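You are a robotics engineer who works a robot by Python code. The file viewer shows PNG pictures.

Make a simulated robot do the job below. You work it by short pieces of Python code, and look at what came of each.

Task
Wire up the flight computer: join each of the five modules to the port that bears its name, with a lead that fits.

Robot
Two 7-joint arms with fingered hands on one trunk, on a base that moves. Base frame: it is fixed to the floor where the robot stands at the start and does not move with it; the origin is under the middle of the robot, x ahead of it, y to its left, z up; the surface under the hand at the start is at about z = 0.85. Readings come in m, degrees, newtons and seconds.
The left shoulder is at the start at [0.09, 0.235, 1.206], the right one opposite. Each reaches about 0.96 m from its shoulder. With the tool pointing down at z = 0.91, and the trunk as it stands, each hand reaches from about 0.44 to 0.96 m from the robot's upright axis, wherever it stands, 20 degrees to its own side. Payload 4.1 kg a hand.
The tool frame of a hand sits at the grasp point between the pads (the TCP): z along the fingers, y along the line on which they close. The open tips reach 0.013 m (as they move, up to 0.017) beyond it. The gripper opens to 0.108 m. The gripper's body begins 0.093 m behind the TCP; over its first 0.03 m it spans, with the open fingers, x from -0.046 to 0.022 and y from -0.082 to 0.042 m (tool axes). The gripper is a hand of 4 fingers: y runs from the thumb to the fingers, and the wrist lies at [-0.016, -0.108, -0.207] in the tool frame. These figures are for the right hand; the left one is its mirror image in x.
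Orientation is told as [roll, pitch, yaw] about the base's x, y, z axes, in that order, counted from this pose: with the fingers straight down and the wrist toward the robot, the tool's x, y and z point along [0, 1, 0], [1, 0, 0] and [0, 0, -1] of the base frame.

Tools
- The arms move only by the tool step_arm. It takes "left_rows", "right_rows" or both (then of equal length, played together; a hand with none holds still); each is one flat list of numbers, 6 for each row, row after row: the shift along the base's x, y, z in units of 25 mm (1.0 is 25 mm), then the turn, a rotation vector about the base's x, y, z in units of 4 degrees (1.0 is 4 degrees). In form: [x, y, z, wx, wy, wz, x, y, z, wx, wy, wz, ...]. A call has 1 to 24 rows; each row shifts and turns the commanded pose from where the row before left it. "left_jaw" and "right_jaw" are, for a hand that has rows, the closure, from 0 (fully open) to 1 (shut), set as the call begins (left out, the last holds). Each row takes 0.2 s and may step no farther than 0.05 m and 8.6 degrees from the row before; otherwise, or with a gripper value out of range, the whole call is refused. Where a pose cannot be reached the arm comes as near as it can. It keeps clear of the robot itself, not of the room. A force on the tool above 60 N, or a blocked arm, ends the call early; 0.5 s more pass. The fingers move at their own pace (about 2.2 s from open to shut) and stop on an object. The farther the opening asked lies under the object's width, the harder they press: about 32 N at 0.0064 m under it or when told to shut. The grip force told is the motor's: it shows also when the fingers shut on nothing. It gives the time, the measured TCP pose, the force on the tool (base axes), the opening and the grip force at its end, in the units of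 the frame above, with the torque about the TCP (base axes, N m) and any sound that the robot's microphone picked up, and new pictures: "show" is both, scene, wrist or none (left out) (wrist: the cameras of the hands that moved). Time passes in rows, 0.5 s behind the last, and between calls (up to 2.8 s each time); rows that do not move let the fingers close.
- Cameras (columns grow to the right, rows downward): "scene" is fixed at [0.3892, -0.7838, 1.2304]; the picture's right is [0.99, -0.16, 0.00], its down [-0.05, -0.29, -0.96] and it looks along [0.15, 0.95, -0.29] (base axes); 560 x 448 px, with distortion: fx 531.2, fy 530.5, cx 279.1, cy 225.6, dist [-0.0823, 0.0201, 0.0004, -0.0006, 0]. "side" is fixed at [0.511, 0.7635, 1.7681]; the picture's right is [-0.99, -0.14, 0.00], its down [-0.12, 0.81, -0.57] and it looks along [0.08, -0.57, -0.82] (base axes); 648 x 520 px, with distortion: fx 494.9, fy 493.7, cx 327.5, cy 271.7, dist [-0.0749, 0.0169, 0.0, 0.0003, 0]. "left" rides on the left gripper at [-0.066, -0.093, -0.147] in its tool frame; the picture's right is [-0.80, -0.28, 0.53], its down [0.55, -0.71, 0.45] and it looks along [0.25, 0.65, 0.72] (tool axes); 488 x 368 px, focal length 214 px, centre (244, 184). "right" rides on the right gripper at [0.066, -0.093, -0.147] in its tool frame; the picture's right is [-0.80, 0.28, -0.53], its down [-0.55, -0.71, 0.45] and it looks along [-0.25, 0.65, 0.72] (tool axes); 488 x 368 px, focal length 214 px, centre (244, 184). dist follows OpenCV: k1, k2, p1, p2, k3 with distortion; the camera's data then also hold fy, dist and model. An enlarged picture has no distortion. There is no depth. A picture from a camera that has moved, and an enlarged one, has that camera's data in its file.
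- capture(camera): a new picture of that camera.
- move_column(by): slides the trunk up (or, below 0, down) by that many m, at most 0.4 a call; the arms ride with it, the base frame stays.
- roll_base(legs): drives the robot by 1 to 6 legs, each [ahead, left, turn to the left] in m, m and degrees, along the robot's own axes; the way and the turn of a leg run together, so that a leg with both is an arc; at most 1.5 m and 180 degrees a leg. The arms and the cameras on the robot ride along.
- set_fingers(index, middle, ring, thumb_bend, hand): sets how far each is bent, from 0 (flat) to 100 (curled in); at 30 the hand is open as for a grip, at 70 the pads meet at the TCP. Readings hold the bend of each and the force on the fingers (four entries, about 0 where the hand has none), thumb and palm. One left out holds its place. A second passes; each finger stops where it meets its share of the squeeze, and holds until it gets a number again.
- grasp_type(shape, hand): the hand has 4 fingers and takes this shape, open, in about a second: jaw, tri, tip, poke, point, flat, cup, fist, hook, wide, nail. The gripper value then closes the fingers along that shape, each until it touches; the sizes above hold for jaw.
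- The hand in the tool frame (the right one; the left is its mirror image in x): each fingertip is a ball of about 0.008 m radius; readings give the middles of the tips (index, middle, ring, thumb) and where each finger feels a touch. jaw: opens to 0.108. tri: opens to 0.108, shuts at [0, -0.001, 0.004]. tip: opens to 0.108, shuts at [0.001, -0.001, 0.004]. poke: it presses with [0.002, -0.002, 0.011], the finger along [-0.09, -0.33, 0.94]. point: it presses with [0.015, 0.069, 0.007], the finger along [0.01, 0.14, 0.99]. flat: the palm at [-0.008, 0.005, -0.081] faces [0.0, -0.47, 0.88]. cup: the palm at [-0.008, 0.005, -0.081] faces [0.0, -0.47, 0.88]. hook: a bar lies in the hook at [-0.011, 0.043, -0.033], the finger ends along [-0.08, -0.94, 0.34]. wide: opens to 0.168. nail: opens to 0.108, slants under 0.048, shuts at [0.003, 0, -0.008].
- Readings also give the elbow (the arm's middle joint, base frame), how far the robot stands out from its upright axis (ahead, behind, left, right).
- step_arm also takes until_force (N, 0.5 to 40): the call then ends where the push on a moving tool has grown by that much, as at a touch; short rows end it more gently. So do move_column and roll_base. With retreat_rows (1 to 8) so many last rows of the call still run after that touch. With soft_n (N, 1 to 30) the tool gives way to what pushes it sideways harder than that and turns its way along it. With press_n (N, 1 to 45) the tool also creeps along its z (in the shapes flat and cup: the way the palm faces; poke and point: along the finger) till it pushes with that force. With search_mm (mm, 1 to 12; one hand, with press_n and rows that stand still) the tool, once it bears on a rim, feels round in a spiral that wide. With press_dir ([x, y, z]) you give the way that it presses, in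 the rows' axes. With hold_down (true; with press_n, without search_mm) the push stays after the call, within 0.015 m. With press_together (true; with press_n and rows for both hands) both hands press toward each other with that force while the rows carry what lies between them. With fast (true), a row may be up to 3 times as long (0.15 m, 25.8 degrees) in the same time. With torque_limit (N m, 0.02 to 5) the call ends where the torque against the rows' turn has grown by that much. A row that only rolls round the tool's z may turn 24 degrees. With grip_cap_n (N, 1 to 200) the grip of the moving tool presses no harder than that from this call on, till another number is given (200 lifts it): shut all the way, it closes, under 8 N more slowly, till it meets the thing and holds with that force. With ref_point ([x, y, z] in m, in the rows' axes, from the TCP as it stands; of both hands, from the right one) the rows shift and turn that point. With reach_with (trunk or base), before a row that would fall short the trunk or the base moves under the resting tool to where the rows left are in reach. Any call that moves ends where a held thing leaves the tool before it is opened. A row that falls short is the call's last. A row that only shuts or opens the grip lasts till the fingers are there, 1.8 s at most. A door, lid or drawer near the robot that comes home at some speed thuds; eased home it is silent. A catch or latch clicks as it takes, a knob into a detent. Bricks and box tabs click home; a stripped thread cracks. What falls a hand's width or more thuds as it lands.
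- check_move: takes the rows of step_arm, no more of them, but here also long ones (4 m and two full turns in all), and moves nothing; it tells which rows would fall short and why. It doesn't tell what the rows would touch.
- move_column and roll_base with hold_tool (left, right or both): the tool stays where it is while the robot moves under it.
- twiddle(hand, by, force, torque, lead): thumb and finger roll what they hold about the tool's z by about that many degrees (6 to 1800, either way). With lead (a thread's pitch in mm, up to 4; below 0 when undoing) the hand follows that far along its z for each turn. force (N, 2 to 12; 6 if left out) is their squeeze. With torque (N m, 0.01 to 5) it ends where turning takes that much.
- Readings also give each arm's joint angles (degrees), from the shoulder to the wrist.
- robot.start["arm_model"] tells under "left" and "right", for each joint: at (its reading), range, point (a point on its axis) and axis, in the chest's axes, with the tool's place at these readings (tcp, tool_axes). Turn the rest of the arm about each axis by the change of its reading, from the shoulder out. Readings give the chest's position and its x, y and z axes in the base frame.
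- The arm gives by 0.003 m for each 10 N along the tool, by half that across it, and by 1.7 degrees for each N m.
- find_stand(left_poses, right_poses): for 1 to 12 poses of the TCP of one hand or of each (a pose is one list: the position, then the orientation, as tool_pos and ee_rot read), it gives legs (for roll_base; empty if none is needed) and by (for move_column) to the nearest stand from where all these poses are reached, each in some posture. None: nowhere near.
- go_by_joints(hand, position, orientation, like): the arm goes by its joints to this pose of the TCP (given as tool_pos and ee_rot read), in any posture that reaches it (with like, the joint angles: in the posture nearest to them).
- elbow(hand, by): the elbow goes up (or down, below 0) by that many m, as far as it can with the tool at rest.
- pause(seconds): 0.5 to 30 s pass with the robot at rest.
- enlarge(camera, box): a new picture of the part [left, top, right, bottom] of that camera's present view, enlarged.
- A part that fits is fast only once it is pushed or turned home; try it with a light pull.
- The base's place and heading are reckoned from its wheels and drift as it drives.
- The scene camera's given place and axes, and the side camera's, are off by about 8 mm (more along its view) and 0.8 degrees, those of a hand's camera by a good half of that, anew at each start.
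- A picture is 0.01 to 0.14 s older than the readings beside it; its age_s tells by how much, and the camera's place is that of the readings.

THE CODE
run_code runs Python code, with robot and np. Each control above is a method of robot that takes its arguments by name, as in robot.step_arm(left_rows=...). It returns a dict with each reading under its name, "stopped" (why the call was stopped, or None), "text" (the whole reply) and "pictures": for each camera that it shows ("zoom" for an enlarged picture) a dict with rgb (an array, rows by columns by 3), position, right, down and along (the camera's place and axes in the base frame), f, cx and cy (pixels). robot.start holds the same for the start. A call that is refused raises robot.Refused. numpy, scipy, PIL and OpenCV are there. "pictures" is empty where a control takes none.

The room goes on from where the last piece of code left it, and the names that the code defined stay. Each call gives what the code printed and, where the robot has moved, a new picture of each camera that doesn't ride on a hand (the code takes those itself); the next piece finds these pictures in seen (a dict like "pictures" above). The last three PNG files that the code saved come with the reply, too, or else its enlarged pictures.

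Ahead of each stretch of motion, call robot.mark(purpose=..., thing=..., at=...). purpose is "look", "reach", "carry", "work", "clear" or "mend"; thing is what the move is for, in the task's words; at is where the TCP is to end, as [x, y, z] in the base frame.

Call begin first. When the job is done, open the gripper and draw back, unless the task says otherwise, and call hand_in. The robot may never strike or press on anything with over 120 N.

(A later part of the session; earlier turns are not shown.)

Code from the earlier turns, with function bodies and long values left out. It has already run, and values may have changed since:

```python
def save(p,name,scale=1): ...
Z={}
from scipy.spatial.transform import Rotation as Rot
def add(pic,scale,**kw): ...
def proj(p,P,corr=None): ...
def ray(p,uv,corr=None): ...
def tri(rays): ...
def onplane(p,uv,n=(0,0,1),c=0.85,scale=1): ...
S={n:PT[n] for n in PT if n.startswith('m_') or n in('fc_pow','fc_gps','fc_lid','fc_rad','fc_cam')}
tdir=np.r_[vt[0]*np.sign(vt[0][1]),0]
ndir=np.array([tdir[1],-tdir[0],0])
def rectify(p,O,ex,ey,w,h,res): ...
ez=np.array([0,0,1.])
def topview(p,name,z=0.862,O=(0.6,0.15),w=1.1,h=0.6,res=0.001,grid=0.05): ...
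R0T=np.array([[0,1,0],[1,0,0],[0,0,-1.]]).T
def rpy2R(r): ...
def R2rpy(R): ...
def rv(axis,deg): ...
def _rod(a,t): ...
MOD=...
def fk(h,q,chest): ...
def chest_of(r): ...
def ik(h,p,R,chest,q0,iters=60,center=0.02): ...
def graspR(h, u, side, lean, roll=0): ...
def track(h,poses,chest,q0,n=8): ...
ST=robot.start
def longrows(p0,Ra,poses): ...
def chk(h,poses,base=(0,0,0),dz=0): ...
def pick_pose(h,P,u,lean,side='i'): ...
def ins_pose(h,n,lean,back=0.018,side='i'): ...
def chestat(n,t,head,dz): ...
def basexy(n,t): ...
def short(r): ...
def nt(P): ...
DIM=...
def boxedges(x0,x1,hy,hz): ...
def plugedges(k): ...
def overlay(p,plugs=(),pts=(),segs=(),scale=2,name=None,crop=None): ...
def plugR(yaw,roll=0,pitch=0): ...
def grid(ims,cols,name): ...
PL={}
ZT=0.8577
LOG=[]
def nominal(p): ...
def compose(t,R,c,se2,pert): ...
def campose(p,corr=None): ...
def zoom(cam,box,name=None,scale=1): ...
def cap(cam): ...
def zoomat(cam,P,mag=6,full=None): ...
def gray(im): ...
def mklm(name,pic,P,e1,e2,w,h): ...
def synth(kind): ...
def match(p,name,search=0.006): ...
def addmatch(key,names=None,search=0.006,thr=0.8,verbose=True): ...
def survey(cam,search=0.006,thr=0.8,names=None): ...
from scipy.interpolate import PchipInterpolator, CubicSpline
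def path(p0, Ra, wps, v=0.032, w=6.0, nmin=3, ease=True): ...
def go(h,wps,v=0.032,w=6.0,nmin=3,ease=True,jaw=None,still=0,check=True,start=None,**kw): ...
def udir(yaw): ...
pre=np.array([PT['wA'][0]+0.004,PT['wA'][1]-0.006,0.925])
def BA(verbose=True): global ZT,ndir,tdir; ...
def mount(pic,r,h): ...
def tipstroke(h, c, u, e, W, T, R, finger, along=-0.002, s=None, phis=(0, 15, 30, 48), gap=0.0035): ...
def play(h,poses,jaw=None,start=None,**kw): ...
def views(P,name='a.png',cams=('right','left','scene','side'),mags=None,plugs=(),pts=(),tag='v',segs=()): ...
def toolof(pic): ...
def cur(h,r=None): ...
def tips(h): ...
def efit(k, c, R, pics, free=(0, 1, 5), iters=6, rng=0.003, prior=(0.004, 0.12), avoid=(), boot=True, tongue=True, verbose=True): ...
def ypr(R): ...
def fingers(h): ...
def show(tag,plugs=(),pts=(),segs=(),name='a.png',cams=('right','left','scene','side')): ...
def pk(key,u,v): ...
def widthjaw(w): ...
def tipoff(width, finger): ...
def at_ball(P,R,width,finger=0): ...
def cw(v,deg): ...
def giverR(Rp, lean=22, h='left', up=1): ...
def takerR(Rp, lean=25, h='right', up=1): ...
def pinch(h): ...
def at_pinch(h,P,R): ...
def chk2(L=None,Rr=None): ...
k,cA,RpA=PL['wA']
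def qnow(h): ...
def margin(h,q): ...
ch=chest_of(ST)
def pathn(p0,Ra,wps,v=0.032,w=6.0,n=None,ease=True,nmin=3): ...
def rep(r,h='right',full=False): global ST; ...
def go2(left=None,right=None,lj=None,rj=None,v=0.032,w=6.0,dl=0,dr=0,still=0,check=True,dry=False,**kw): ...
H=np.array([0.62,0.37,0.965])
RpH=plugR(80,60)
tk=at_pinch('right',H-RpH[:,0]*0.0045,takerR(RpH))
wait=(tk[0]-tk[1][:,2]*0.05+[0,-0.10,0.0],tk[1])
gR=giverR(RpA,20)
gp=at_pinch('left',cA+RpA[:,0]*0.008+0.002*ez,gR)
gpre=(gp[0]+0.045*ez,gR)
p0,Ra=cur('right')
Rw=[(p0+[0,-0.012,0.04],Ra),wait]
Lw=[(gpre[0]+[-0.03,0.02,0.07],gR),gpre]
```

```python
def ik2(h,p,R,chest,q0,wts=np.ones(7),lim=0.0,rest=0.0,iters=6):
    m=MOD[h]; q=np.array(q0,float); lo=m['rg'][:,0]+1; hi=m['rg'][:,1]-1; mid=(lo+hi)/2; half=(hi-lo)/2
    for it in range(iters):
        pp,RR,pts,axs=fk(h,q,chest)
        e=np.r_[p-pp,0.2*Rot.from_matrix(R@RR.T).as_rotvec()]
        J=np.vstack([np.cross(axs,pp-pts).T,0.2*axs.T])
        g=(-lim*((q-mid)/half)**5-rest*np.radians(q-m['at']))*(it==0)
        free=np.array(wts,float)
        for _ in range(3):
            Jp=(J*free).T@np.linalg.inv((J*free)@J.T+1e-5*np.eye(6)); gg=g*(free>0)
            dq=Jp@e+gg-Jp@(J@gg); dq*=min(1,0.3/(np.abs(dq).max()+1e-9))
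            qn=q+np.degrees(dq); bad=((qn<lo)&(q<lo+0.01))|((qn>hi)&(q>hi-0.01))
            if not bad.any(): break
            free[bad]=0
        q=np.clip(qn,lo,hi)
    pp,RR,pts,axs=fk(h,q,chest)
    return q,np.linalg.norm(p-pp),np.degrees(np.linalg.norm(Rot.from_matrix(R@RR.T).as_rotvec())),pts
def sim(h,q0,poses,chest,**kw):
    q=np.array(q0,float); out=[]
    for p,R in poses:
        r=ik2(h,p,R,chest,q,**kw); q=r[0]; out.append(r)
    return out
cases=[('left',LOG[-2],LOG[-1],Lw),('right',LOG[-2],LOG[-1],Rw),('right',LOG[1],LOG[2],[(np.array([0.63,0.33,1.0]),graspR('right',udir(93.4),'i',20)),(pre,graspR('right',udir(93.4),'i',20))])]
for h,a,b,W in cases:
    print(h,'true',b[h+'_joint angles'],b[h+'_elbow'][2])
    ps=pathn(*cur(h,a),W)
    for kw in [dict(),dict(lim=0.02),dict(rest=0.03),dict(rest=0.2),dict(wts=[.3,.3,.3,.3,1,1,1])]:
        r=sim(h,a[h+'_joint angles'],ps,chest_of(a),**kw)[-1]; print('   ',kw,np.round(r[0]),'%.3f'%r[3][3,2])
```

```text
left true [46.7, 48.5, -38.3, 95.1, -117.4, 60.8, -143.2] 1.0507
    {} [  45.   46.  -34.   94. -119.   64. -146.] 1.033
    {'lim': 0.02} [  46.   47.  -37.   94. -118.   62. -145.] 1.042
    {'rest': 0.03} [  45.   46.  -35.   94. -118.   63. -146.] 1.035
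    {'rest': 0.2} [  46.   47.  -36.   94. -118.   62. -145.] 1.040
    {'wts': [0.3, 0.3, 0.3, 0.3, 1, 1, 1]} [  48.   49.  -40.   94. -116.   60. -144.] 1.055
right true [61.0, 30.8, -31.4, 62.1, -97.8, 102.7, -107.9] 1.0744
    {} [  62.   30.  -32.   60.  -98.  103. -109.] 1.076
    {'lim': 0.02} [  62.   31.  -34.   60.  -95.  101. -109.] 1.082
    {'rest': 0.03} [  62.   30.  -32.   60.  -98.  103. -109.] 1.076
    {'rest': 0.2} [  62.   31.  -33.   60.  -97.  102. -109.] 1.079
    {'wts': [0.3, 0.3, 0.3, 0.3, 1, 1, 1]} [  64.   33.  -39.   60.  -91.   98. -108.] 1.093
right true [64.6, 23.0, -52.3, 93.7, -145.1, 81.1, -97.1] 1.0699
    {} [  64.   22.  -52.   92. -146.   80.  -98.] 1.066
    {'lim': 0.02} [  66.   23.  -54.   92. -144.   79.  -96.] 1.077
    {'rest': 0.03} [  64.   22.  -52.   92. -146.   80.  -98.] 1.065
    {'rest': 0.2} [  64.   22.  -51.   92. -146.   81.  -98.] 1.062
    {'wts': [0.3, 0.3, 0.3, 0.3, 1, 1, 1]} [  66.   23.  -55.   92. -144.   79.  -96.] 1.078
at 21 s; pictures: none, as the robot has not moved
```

```python
def predict(h,poses,q0=None):
    r=sim(h,qnow(h) if q0 is None else q0,poses,chest_of(ST),lim=0.01)
    return dict(q=np.round(r[-1][0]),elb=round(min(t[3][3,2] for t in r),3),wr=round(min(t[3][5,2] for t in r),3),err=round(max(t[1] for t in r)*1000,1),marg=round(min(margin(h,t[0]) for t in r)))
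def go2(left=None,right=None,lj=None,rj=None,v=0.032,w=6.0,dl=0,dr=0,still=0,check=True,dry=False,minelb=0.965,**kw):
    W={h:x for h,x in(('left',left),('right',right)) if x}; S0={h:cur(h) for h in W}; dly=dict(left=dl,right=dr)
    vv={h:(v[h] if isinstance(v,dict) else v) for h in W}
    Pp={h:[S0[h]]*dly[h]+pathn(*S0[h],W[h],vv[h],w) for h in W}; n=max(len(p) for p in Pp.values())+still
    for h in W: Pp[h]+=[Pp[h][-1]]*(n-len(Pp[h]))
    bad=False
    for h in W:
        pr=predict(h,Pp[h]); print('   predict',h,n,pr); bad|=pr['elb']<minelb
    if check:
        st=max(1,(n+21)//22); c=robot.check_move(**{h+'_rows':longrows(*S0[h],Pp[h][st-1::st]+[Pp[h][-1]]) for h in W})
        if 'short' in c['text']: print('   SHORT:','\n'.join(l[:500] for l in c['text'].split('\n') if 'fingertips' not in l)); bad=True
    if dry: return Pp
    if bad: raise RuntimeError('not moved')
    for i in range(0,n,24):
        a={h+'_rows':longrows(*(S0[h] if i==0 else Pp[h][i-1]),Pp[h][i:i+24]) for h in W}
        if i==0:
            if lj is not None: a['left_jaw']=float(lj)
            if rj is not None: a['right_jaw']=float(rj)
        r=rep(robot.step_arm(**a,**kw),list(W))
        if r['stopped']: break
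    for h in W:
        p,R=cur(h); print('   err',h,np.round((p-Pp[h][-1][0])*1000,1),'deg',np.round(np.degrees(Rot.from_matrix(R@Pp[h][-1][1].T).as_rotvec()),2),'q',ST[h+'_joint angles'])
    return r
def grip(h,jaw,rows=1,**kw): return rep(robot.step_arm(**{h+'_rows':[0.]*6*rows,h+'_jaw':float(jaw)},**kw),h)
k,cA,RpA=PL['wA']; gR=giverR(RpA,20); gp=at_pinch('left',cA+RpA[:,0]*0.0075+0.002*ez,gR)
H=np.array([0.63,0.37,0.965]); RpH=plugR(78,62); gH=at_pinch('left',H+RpH[:,0]*0.0075,giverR(RpH,20))
print(predict('left',pathn(*cur('left'),[gp])+pathn(*gp,[(gp[0]+0.03*ez,gR),gH])))
go2(left=[(gp[0]+0.02*ez,gR),gp],v=0.012)
print((tips('left')[[0,3]]-cA)@RpA*1000)
```

```text
{'q': array([  37.,   52.,  -33.,  110., -129.,   39., -145.]), 'elb': np.float64(1.026), 'wr': np.float64(1.055), 'err': np.float64(0.0), 'marg': 27}
   predict left 6 {'q': array([  44.,   47.,  -40.,   92., -120.,   56., -145.]), 'elb': np.float64(1.029), 'wr': np.float64(1.055), 'err': np.float64(0.0), 'marg': 27}
t 22.3 left pos [0.6452 0.4048 0.8649] rot [-19.6, 0.0, -4.4] F [0.3, -0.2, 2.3] T [0.01, 0.03, 0.01] w 0.0215 grip 0.0 ff 0.0 1.3 elb z 1.027
    left_touch : [None, None, None, [0.0076, -0.0203, 0.0125]]
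   err left [ 0.6 -0.6 -0.9] deg [ 0.34 -0.01 -0.17] q [43.3, 46.6, -39.6, 93.1, -120.8, 57.2, -144.4]
[[  6.2987   1.3245  19.2917]
 [  7.0834   1.7303 -18.306 ]]
at 22 s; pictures: scene, side
```

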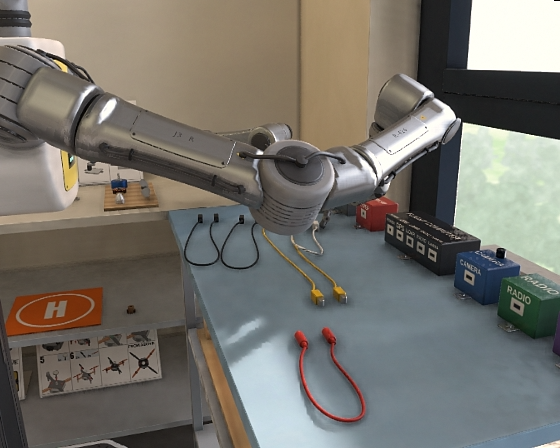

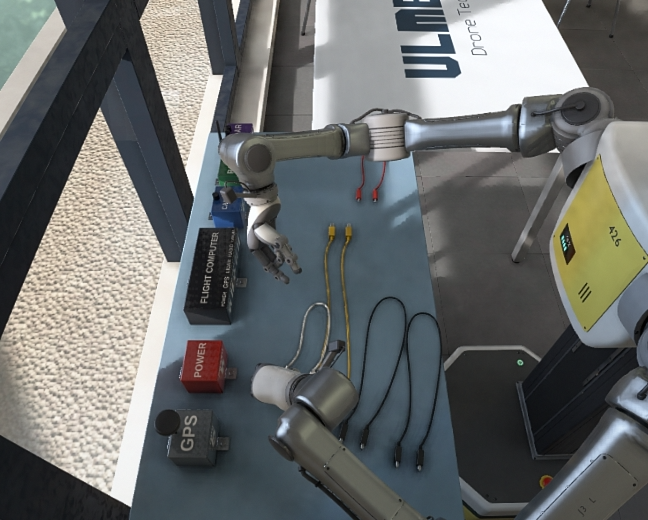

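```python
r=rep(robot.step_arm(left_rows=[0,0,0.03,0,0,0]+[0.]*6*3,left_jaw=1.0),'left')
print(r['left_fingertips'])
views(cA,tag='g',plugs=[PL['wA']],mags={'left':3,'right':4},cams=('right','left'),name='b.png')
pl,Rl=cur('left')
if r['left_width']>0.006 and r['left_finger_force']>5:
    robot.mark(purpose='carry',thing='white lead (CAMERA), first plug: lift it for the other hand',at=[float(x) for x in gH[0]])
    go2(left=[(pl+0.03*ez,Rl),gH],v=0.022)
    views(H,mags={'left':1.5,'right':1.5,'scene':3,'side':3})
```

```text
t 24.0 left pos [0.6476 0.4051 0.8642] rot [-19.5, -0.1, -4.3] F [0.0, 0.1, 0.1] T [0.0, 0.03, 0.0] w 0.0063 grip 32.0 ff 29.7 29.7 elb z 1.027
    left_mean force : [0.05, 0.05, 0.37]
    left_touch : [[-0.0013, 0.006, 0.0041], None, None, [-0.0006, -0.0059, 0.0035]]
    right_mean force : [-0.07, 0.18, 0.08]
[[-0.0022, 0.0099, 0.0042], [0.0093, -0.0035, -0.0586], [0.0267, -0.0073, -0.0687], [-0.0005, -0.0113, 0.0017]]
   predict left 8 {'q': array([  37.,   52.,  -32.,  110., -129.,   40., -145.]), 'elb': np.float64(1.023), 'wr': np.float64(1.065), 'err': np.float64(0.0), 'marg': 27}
t 26.3 left pos [0.6311 0.3796 0.9687] rot [-20.2, -28.0, -11.9] F [0.2, -0.3, 1.0] T [0.02, -0.02, -0.03] w 0.0063 grip 32.6 ff 29.5 29.7 elb z 1.0213
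    left_touch : [[-0.0008, 0.0054, 0.0037], None, None, [-0.0013, -0.0055, 0.0028]]
   err left [-0.1  0.2  1.2] deg [-0.13  0.12 -0.05] q [36.2, 51.7, -31.2, 110.5, -129.2, 40.1, -145.5]
at 26 s; pictures: scene, side, b.png, a.png
```

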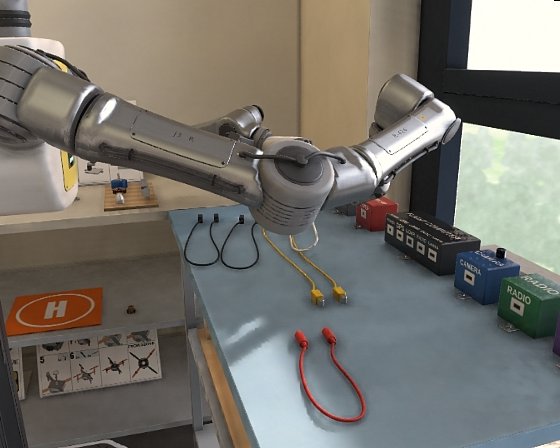

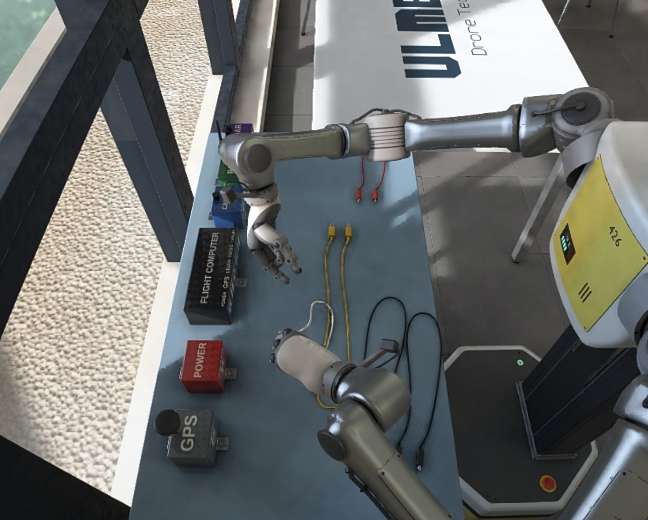

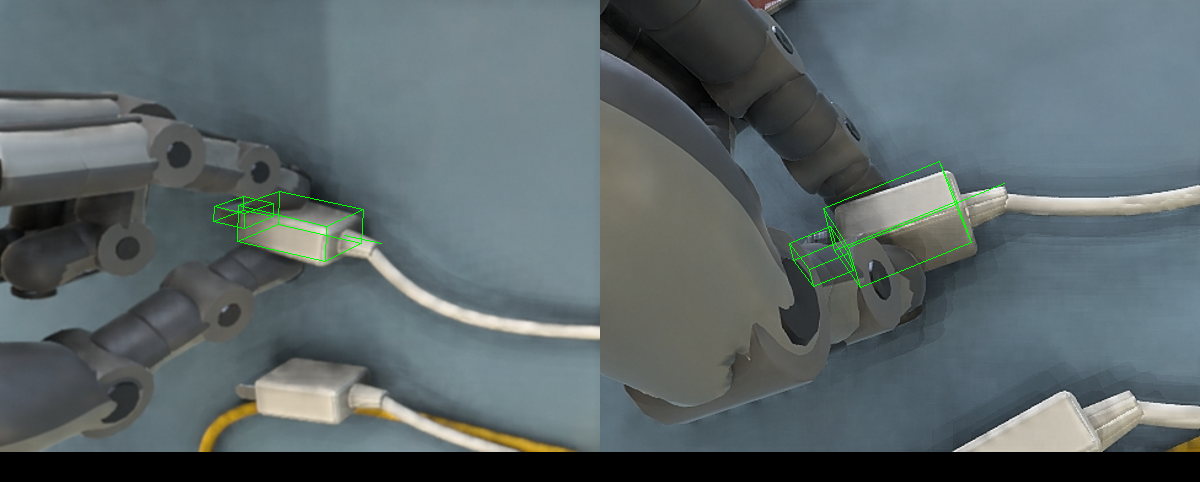

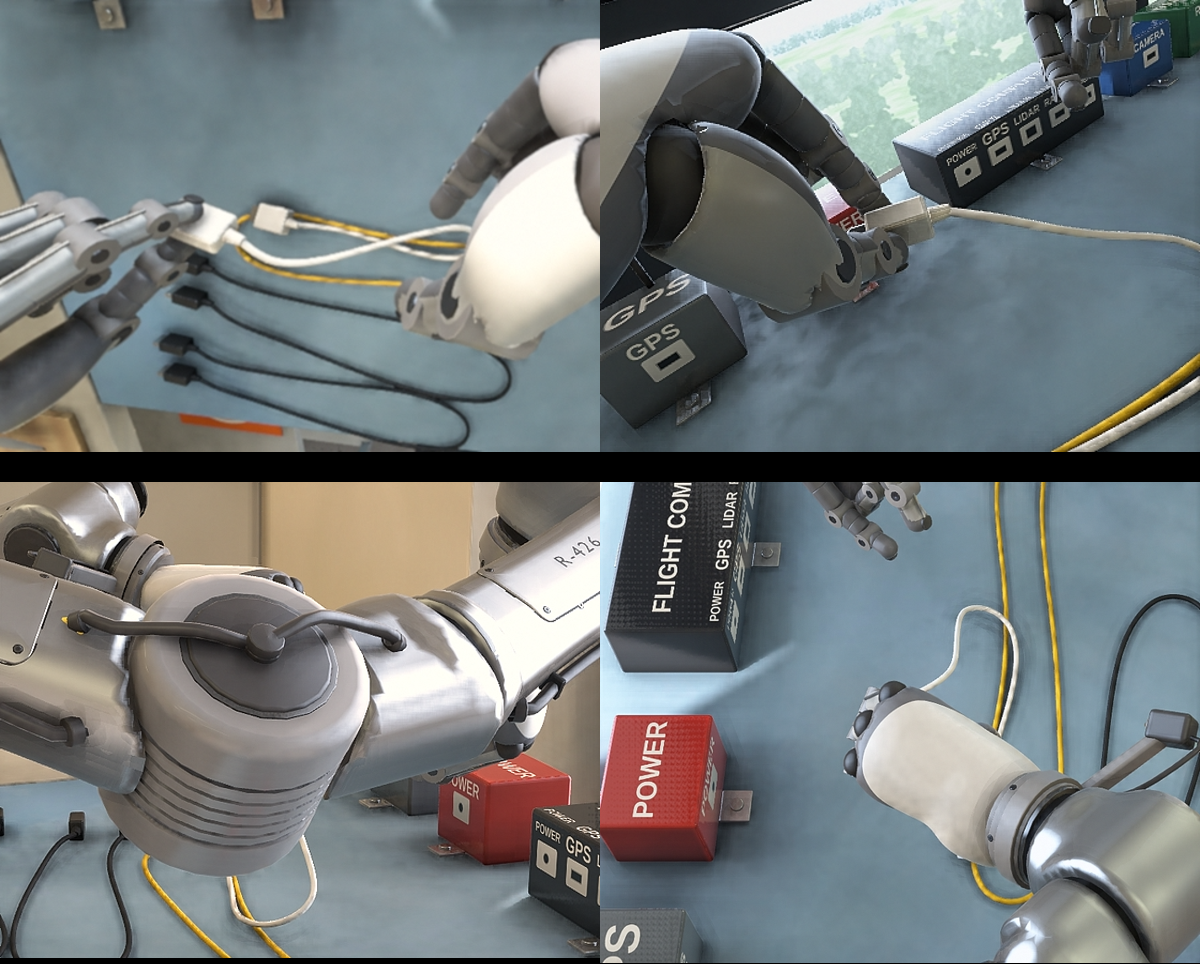

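```python
survey('left',search=0.004); survey('right',search=0.004); BA(1)
pl2,Rl2=cur('left'); c0=pl2+Rl2@Rl.T@(cA-pl); R0_=Rl2@Rl.T@RpA
views(c0,tag='h',mags={'left':4,'right':5},cams=('right','left'))
PH=efit('w',c0,R0_,[Z['h_right'],Z['h_left']],free=range(6),avoid=fingers('left'),iters=8)
print('in the left tool frame',Rl2.T@(PH[1]-pl2)*1000,'balls in plug frame',(tips('left')[[0,3]]-PH[1])@PH[2]*1000)
show('h',[PH],pts=list(tips('left')[[0,3]]))
```

```text
left survey fc_gps:0.97 fc_lid:0.97 fc_pow:0.98 fc_rad:0.88 m_cam:0.96 m_gps:0.93 m_lid:0.93 m_rad:0.94 t_f1:0.85 t_p1:0.93 t_p3:0.93
right survey t_pow:0.95 t_p1:0.96 t_p3:0.97 t_p5:0.95
BA ZS [0.8525 0.885  0.9151] sdz 0.0005 rms 0.37 row 8.49 fc_lid [0.7977 0.184  0.885 ]
fit w [0.6297 0.3708 0.966 ] yaw,pitch,roll [78.4  2.  65.5] n 59 inl 0.86
in the left tool frame [-5.9992 -0.8572  6.228 ] balls in plug frame [[  4.4028   1.0743  10.6642]
 [  6.6836   1.5006 -10.6242]]
at 26 s; pictures: a.png
```

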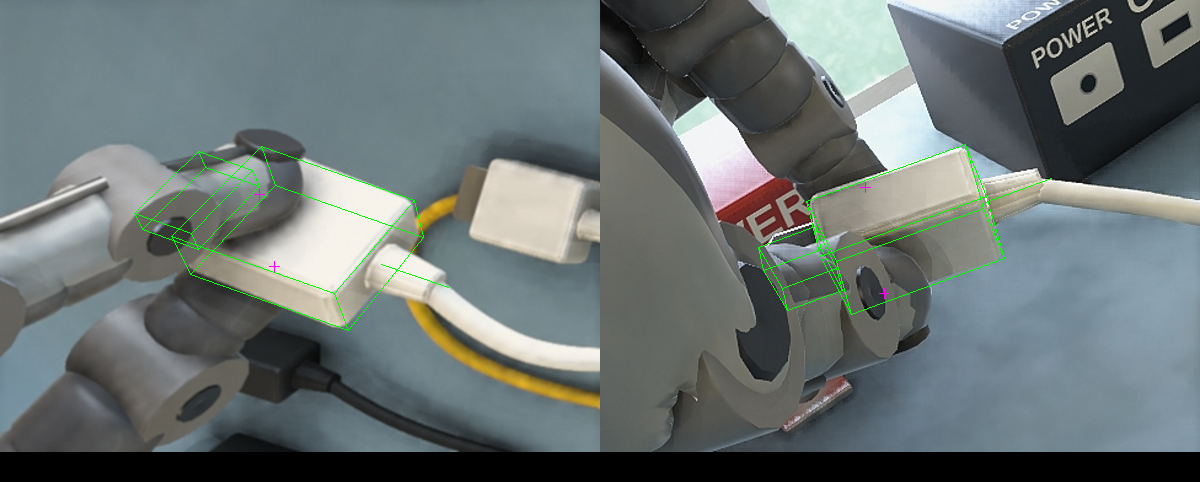

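```python
_,cH,RH=PH
tk=at_pinch('right',cH-RH[:,0]*0.0055,takerR(RH,25)); tpre=(tk[0]-tk[1][:,2]*0.035,tk[1])
robot.mark(purpose='reach',thing='white lead (CAMERA), first plug: take it over across its wide side',at=[float(x) for x in tk[0]])
go2(right=[tpre,tk],v=[0.028,0.012])
views(cH,tag='h',mags={'left':3,'right':3},cams=('right','left'))
PH=efit('w',cH,RH,[Z['h_right'],Z['h_left']],free=range(6),avoid=fingers('left')+fingers('right'),iters=8,rng=0.002,prior=(0.002,0.04))
print('right balls in plug frame',(tips('right')[[0,3]]-PH[1])@PH[2]*1000)
show('h',[PH],pts=list(tips('right')[[0,3]]))
```

```text
predict right 9 {'q': array([  65.,   17.,  -34.,   52.,  -99.,   96., -103.]), 'elb': np.float64(1.064), 'wr': np.float64(1.136), 'err': np.float64(0.0), 'marg': 13}
t 28.9 right pos [0.6316 0.3629 0.9685] rot [29.7, 65.7, -7.6] F [0.2, -0.7, 0.0] T [-0.02, 0.02, -0.01] w 0.0313 grip 0.0 ff 0.0 0.0 elb z 1.0621
    left_touch : [[-0.0014, 0.006, 0.0043], None, None, [-0.0016, -0.0064, 0.0029]]
   err right [0.9 0.5 0.3] deg [-0.03  0.04 -0.38] q [64.2, 17.4, -33.5, 53.3, -99.1, 96.9, -102.2]
fit w [0.63   0.3709 0.9655] yaw,pitch,roll [78.2  2.  65.3] n 48 inl 0.94
right balls in plug frame [[ -4.1194 -23.8275  -0.2371]
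 [ -6.2298  25.1741   0.3229]]
at 29 s; pictures: scene, side, a.png
```

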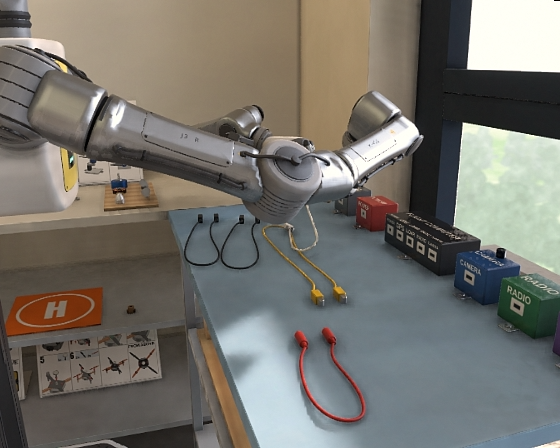

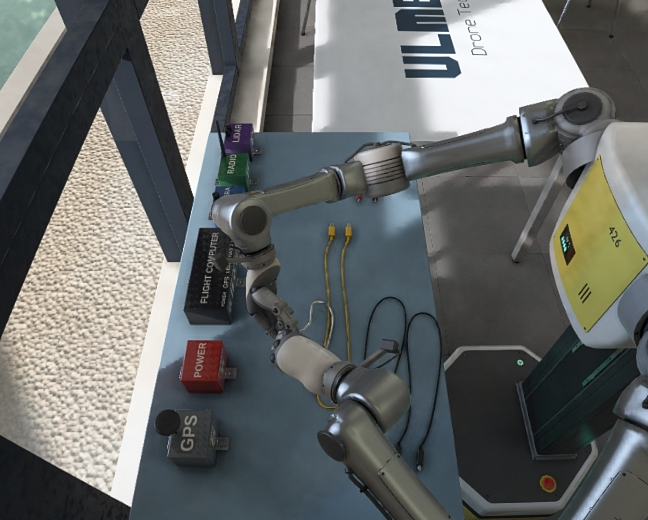

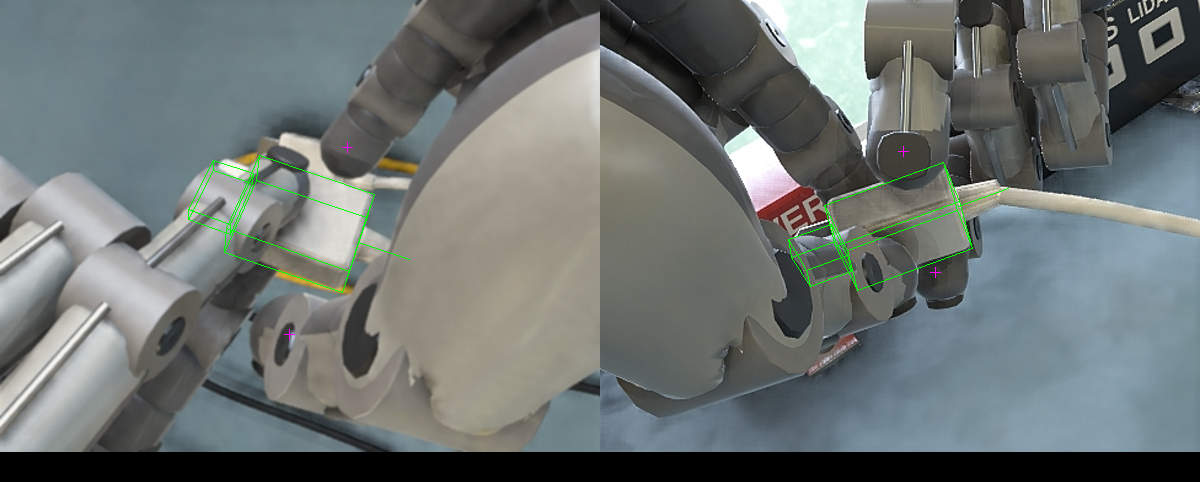

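```python
r=grip('right',1.0); print(r['right_fingertips'])
assert r['right_width']>0.012 and r['right_finger_force']>10
pl,Rl=cur('left')
robot.mark(purpose='clear',thing='white lead (CAMERA), first plug: left hand lets go',at=[0.55,0.44,1.02])
grip('left',widthjaw(0.026))
go2(left=[(pl-Rl[:,2]*0.035,Rl),(np.array([0.55,0.44,1.02]),Rl)],v=[0.018,0.03])
pr,Rr_=cur('right'); views(PH[1],tag='h',mags={'left':5,'right':3},cams=('right','left','side','scene'))
PH=efit('w',PH[1],PH[2],[Z['h_right'],Z['h_left']],free=range(6),avoid=fingers('right'),iters=8)
print('right balls in plug frame',(tips('right')[[0,3]]-PH[1])@PH[2]*1000)
show('h',[PH],pts=list(tips('right')[[0,3]]),cams=('right','left','side','scene'))
```

```text
t 30.4 right pos [0.6315 0.3629 0.9684] rot [29.6, 65.7, -7.6] F [-0.6, -0.5, -0.5] T [-0.01, -0.03, -0.03] w 0.0143 grip 31.9 ff 29.4 28.5 elb z 1.0621
    left_mean force : [0.2, -0.05, 0.55]
    left_touch : [[-0.0014, 0.0066, 0.0038], None, None, [-0.0006, -0.0062, 0.0025]]
    right_mean force : [-0.14, -0.14, -0.03]
    right_touch : [[0.0015, 0.0115, 0.0042], None, None, [-0.0005, -0.0097, 0.0018]]
[[0.0002, 0.0144, 0.0039], [-0.0092, -0.0038, -0.0573], [-0.0275, -0.0074, -0.0649], [-0.0001, -0.015, 0.0021]]
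t 32.7 left pos [0.6313 0.3792 0.9683] rot [-20.1, -28.0, -11.9] F [0.2, 0.8, 0.1] T [0.02, -0.03, 0.02] w 0.0251 grip 0.0 ff 0.0 0.0 elb z 1.021
    left_mean force : [0.15, 0.0, 0.31]
    right_mean force : [-0.08, 0.02, -0.07]
    right_touch : [[0.001, 0.0111, 0.004], None, None, [0.0, -0.0106, 0.0021]]
   predict left 7 {'q': array([  29.,   68.,  -23.,  122., -118.,   37., -145.]), 'elb': np.float64(1.026), 'wr': np.float64(1.093), 'err': np.float64(0.0), 'marg': 22}
t 34.6 left pos [0.5472 0.4398 1.0187] rot [-20.0, -28.1, -11.9] F [-0.9, -0.3, -0.6] T [-0.01, -0.03, 0.0] w 0.0252 grip 0.1 ff 0.0 0.1 elb z 1.0809
    right_touch : [[0.0011, 0.0105, 0.0046], None, None, [-0.0001, -0.0106, 0.0019]]
   err left [-2.  -1.5 -2. ] deg [-0.06 -0.04  0.07] q [27.0, 67.6, -21.7, 123.1, -118.9, 37.9, -144.2]
fit w [0.6303 0.3713 0.9656] yaw,pitch,roll [75.7  2.1 65.9] n 83 inl 0.93
right balls in plug frame [[ -3.8105 -15.4858   1.4186]
 [ -5.9535  14.7916   2.5264]]
at 35 s; pictures: scene, side, a.png
```

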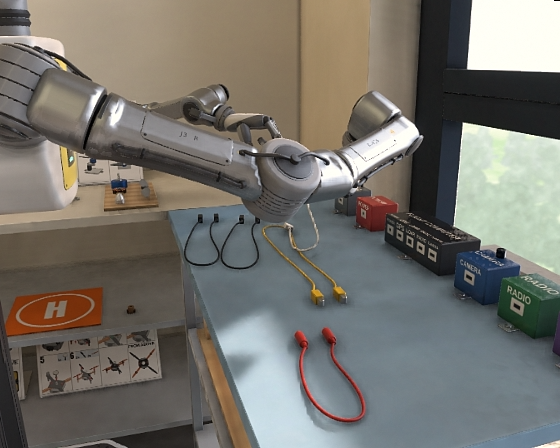

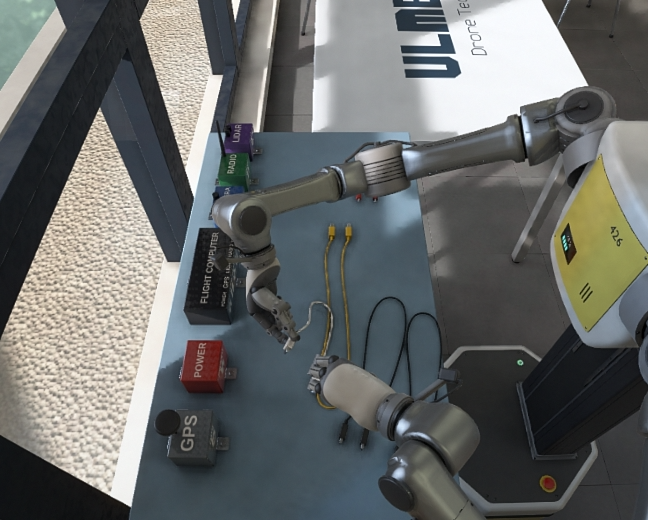

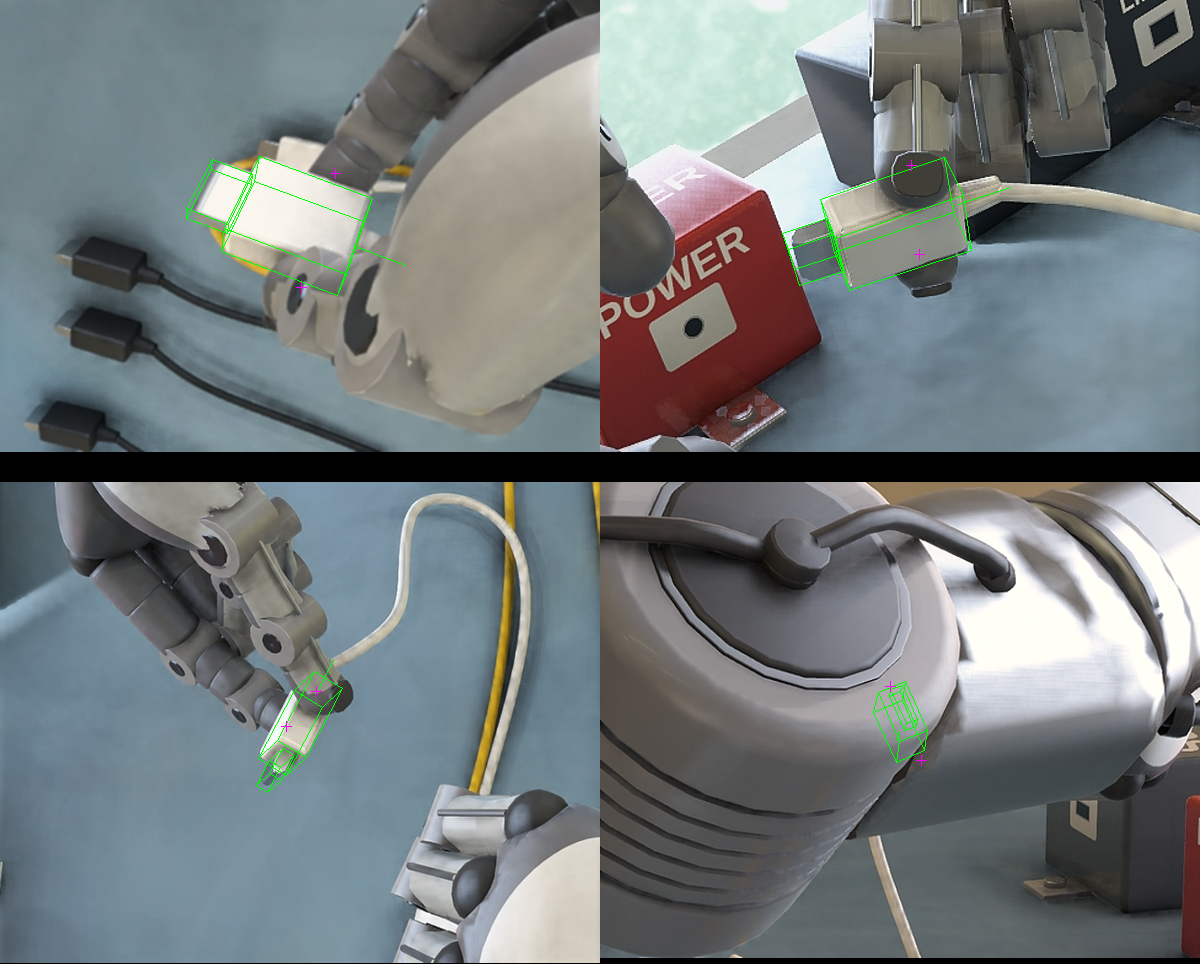

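```python
HELD={}
def sethold(h,P):
    p,R=cur(h); HELD[h]=(P[0],R.T@(P[1]-p),R.T@P[2]); print('held',h,np.round(HELD[h][1]*1000,1),np.round(ypr(R0T@HELD[h][2]),1))
def heldpose(h):
    p,R=cur(h); k,t,Q=HELD[h]; return (k,p+R@t,R@Q)
def toolfor(h,c,Rp):
    k,t,Q=HELD[h]; R=Rp@Q.T; return (c-R@t,R)
def rowyaw(): return np.degrees(np.arctan2(ndir[1],ndir[0]))
def sockpose(h,name,gap,up=0.,side=0.):
    d=DIM[HELD[h][0]]; return toolfor(h,S[name]-ndir*(gap+d['l']+d['L']/2)+up*ez+side*tdir,plugR(rowyaw()))
def rel(P,name):
    k,c,R=P; d=DIM[k]; tip=c+R[:,0]*(d['L']/2+d['l']); e=tip-S[name]
    print('tip rel',name,'n %.1f t %.1f z %.1f mm'%(e@ndir*1000,e@tdir*1000,e[2]*1000),'yaw,pitch,roll',np.round(ypr(R)-[rowyaw(),0,0],1)); return e
def holesegs(name):
    hw,hh=dict(gps=(.0066,.0029),rad=(.0066,.0029),lid=(.0065,.0046),cam=(.0076,.0029),pow=(.0033,.0033))[name.split('_')[1]]
    V=[S[name]+a*hw*tdir+b*hh*ez for a,b in((1,1),(1,-1),(-1,-1),(-1,1))]; return [(V[i],V[(i+1)%4]) for i in range(4)]
PH=efit('w',PH[1],PH[2],[Z['h_right'],Z['h_left'],Z['h_side']],free=range(6),avoid=fingers('right'),iters=6,rng=0.0015)
sethold('right',PH)
fin=sockpose('right','fc_cam',0.006); print(R2rpy(fin[1]))
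robot.mark(purpose='carry',thing='white lead, first plug, to the CAMERA port of the flight computer',at=[float(x) for x in sockpose('right','fc_cam',-0.010)[0]])
go2(right=[sockpose('right','fc_cam',0.04,up=0.018,side=0.012),fin],v=[0.028,0.012])
survey('right',search=0.004,thr=0.88); survey('left',search=0.004,thr=0.88); BA(1)
views(S['fc_cam']-0.015*ndir,tag='i',mags={'right':3.5,'left':6,'scene':8,'side':8},plugs=[heldpose('right')],segs=holesegs('fc_cam'))
rel(heldpose('right'),'fc_cam')
```

```text
fit w [0.6309 0.3712 0.9654] yaw,pitch,roll [77.1  2.7 64.7] n 121 inl 0.93
held right [4.3 0.3 6.3] [ 90.3 -23.9  -0.8]
[ 23.8729   0.9133 -81.7515]
   predict right 21 {'q': array([  65.,   36.,  -57.,   78., -149.,  107.,  -39.]), 'elb': np.float64(1.061), 'wr': np.float64(1.073), 'err': np.float64(0.0), 'marg': 2}
t 39.3 right pos [0.7722 0.0942 0.8899] rot [23.6, 1.0, -81.6] F [0.0, 1.1, -0.8] T [0.0, 0.02, -0.01] w 0.0145 grip 32.6 ff 29.1 29.1 elb z 1.172
    right_touch : [[0.0014, 0.0107, 0.0045], None, None, [-0.0007, -0.0096, 0.0025]]
   err right [-1.6 -0.8  0.2] deg [-0.22  0.19  0.16] q [76.5, 39.3, -77.1, 77.0, -131.9, 98.8, -28.8]
right survey fc_lid:0.89 fc_rad:0.90 t_cam:0.92 t_rad:0.94 t_f2:0.92 t_p5:0.94
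left survey fc_gps:0.98 fc_lid:0.98 fc_pow:0.99 fc_rad:0.97 m_lid:0.91 m_pow:0.96 t_f1:0.90 t_p1:0.95 t_p3:0.95
BA ZS [0.8527 0.8851 0.9151] sdz 0.0004 rms 0.37 row 8.52 fc_lid [0.7978 0.1843 0.8851]
tip rel fc_cam n -8.0 t -0.9 z 0.0 mm yaw,pitch,roll [ 0.1 -0.2 -0.2]
at 39 s; pictures: scene, side, a.png
```

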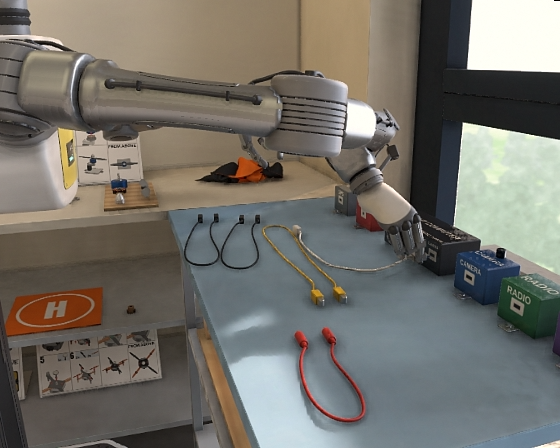

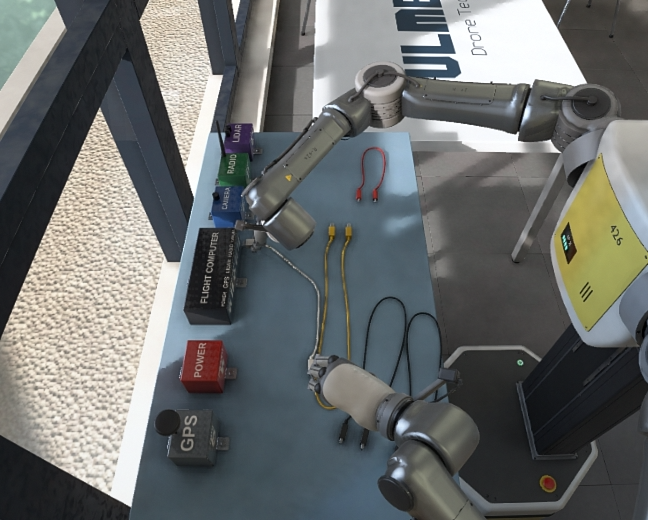

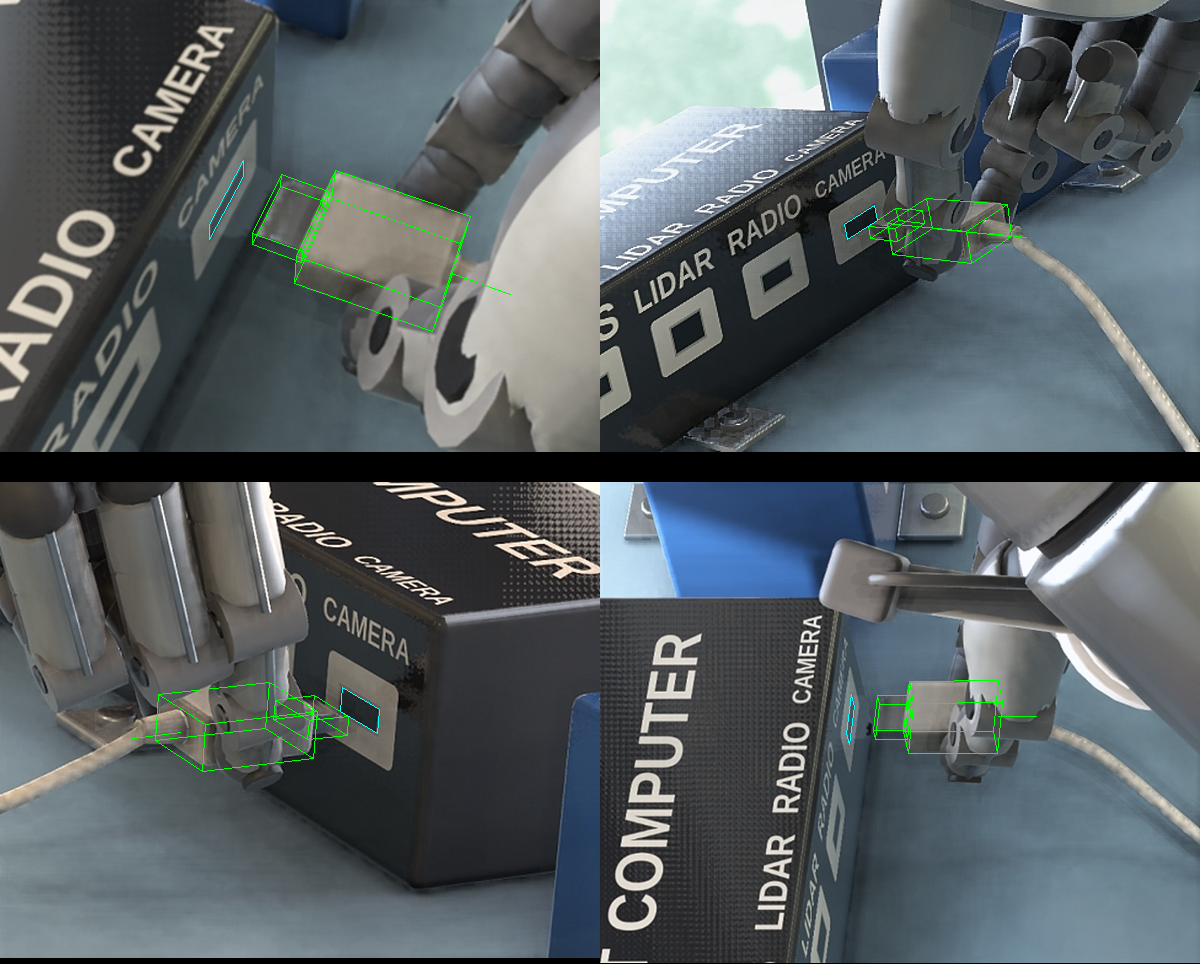

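```python
def fingers(h):
    p,R=cur(h); ft=np.array(ST[h+'_fingertips']); out=[]
    for i,sg in((0,1),(3,-1)):
        a=ft[i]; b=a+[0,sg*0.011,-0.018]; c_=b+[0,sg*0.010,-0.028]; d=c_+[0,-sg*0.004,-0.04]
        out+=[(p+R@a,p+R@b,0.0098),(p+R@b,p+R@c_,0.0125),(p+R@c_,p+R@d,0.014)]
    return out
PI=efit(*heldpose('right'),[Z['i_'+c] for c in('right','left','scene','side')],free=range(6),avoid=fingers('right'),iters=6,rng=0.0015,prior=(0.002,0.05))
rel(PI,'fc_cam')
views(S['fc_cam']-0.015*ndir,tag='j',mags={'right':5,'left':12,'scene':14,'side':16},name='b.png')
show('j',[PI],segs=holesegs('fc_cam'))
```

```text
fit w [0.7789 0.0959 0.8859] yaw,pitch,roll [ 8.5 -0.4 -0.1] n 115 inl 0.94
tip rel fc_cam n -7.8 t -0.6 z 0.7 mm yaw,pitch,roll [-0.  -0.4 -0.1]
at 39 s; pictures: b.png, a.png
```

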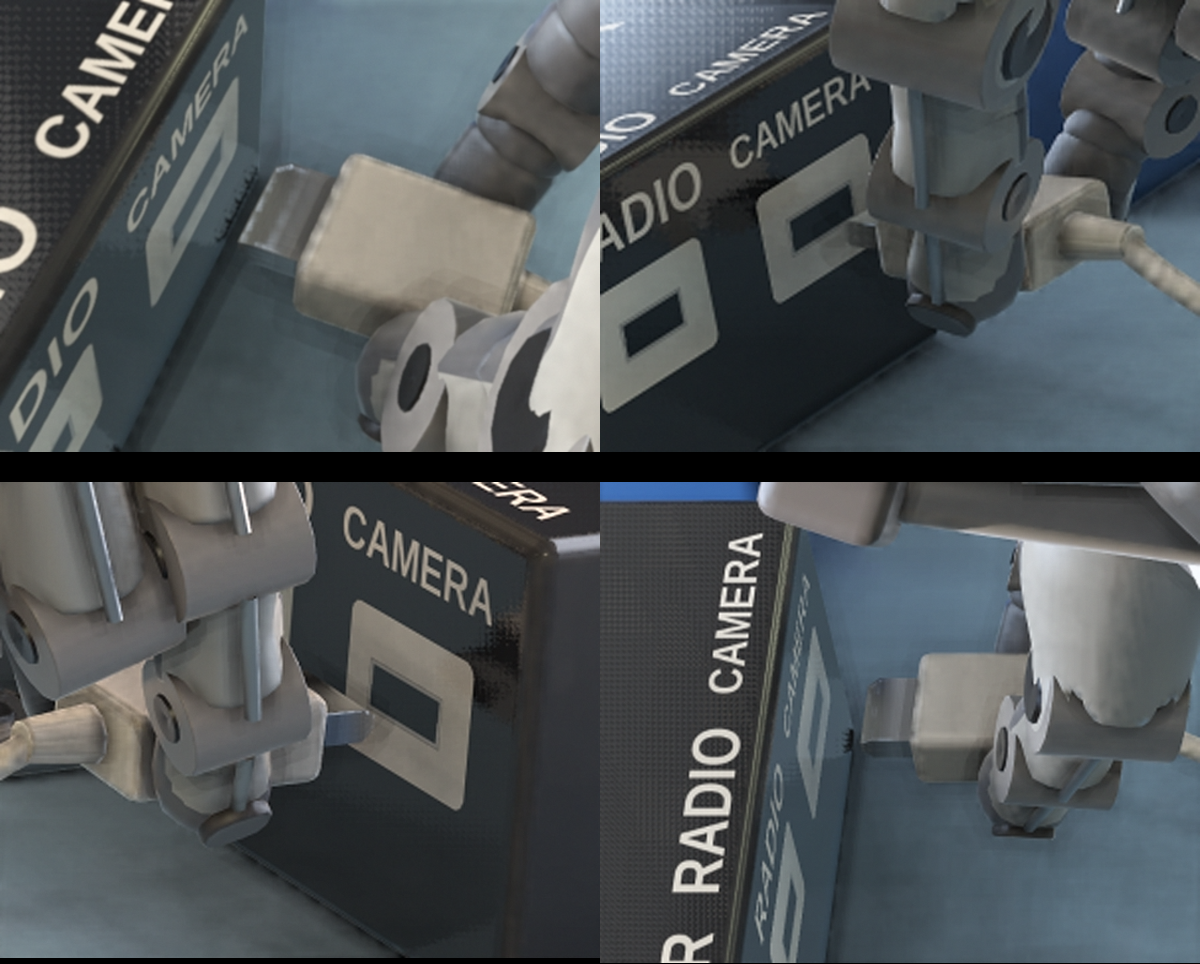

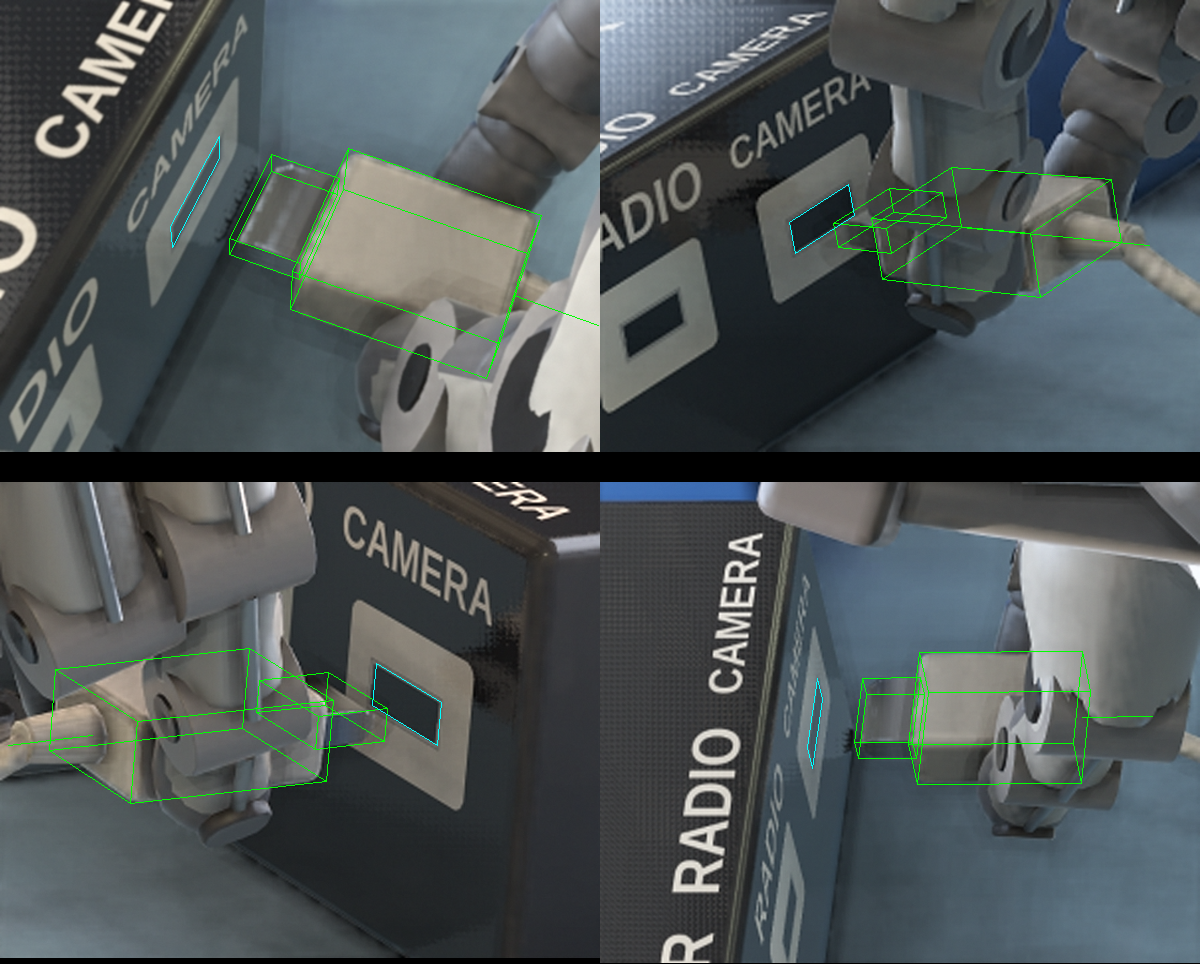

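```python
DIM['w']['l']=0.009
sethold('right',PI)
def pushin(h,name,limit=16,over=0.003,step=0.002):
    l=DIM[HELD[h][0]]['l']; e=rel(heldpose(h),name); gap=-e@ndir
    gs=[g for g in np.arange(0.002,gap-0.001,0.003)][::-1]+list(np.arange(0.0,-l-over-1e-6,-step))
    p0,Ra=cur(h); poses=[]
    for i,g in enumerate(gs):
        poses.append(sockpose(h,name,g))
    r=rep(robot.step_arm(**{h+'_rows':longrows(p0,Ra,poses)},until_force=limit),h)
    F=np.array(r[h+'_contact_force']); print('   force n,t,z',np.round([F@ndir,F@tdir,F[2]],1)); rel(heldpose(h),name); return r
def look(h,name,fit=True,cams=('right','left','scene','side'),tongue=True):
    P=heldpose(h) if h in HELD else PLUGGED[name]; o='left' if h=='right' else 'right'
    views(S[name]-0.015*ndir,tag='j',mags={h:4,o:8,'scene':11,'side':12},cams=cams,name='b.png')
    if fit:
        P=efit(*P,[Z['j_'+c] for c in cams if 'j_'+c in Z],free=range(6),avoid=fingers(h),iters=7,rng=0.002,prior=(0.002,0.05),tongue=tongue); rel(P,name)
    show('j',[P],segs=holesegs(name),cams=cams); return P
robot.mark(purpose='work',thing='white lead: push the first plug into the CAMERA port',at=[float(x) for x in sockpose('right','fc_cam',-0.009)[0]])
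r=pushin('right','fc_cam'); print(r['text'][-600:])
P=look('right','fc_cam',tongue=False)
```

```text
held right [ 4.8 -0.1  5.6] [ 90.1 -24.1  -0.8]
tip rel fc_cam n -8.8 t -0.6 z 0.7 mm yaw,pitch,roll [-0.  -0.4 -0.1]
t 41.6 right pos [0.7899 0.0977 0.8878] rot [23.9, 1.2, -81.7] F [-10.2, -2.0, -0.5] T [-0.02, 0.04, 0.01] w 0.0145 grip 31.7 ff 29.3 29.5 elb z 1.1679
    right_touch : [[0.0016, 0.0112, 0.005], None, None, [-0.0002, -0.0098, 0.0018]]
    heard : snap
   force n,t,z [-10.4  -0.5  -0.5]
tip rel fc_cam n 8.8 t -0.9 z 0.2 mm yaw,pitch,roll [-0.1 -0.1  0.1]
, [-0.0091, -0.0032, -0.0635], [-0.0275, -0.0041, -0.0711], [-0.0001, -0.015, 0.0021]]
right_touch: [[0.0016, 0.0112, 0.005], -, -, [-0.0002, -0.0098, 0.0018]]
right_joint angles: [76.9, 37.7, -77.0, 72.0, -132.3, 96.6, -31.2]
right_elbow: [0.5214, -0.0966, 1.1679]
right joints allow a turn about the tool's z of: [260.0, -210.0]
trunk travel left (down, up): [-0.699, 0.241]
robot x, y, heading: [0.0195, 0.1908, 8.6]
stands out: [0.76, 0.289, 0.659, 0.431]
chest position: [0.0222, 0.1909, 1.1949]
chest axes: [[0.9884, 0.152, -0.0029], [-0.152, 0.9884, -0.001], [0.0027, 0.0014, 1.0]]
heard: snap
fit w [0.7963 0.0989 0.8849] yaw,pitch,roll [ 8.2  0.9 -0.3] n 93 inl 0.91
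tip rel fc_cam n 8.8 t -0.3 z 0.2 mm yaw,pitch,roll [-0.3  0.9 -0.3]
at 42 s; pictures: scene, side, b.png, a.png
```

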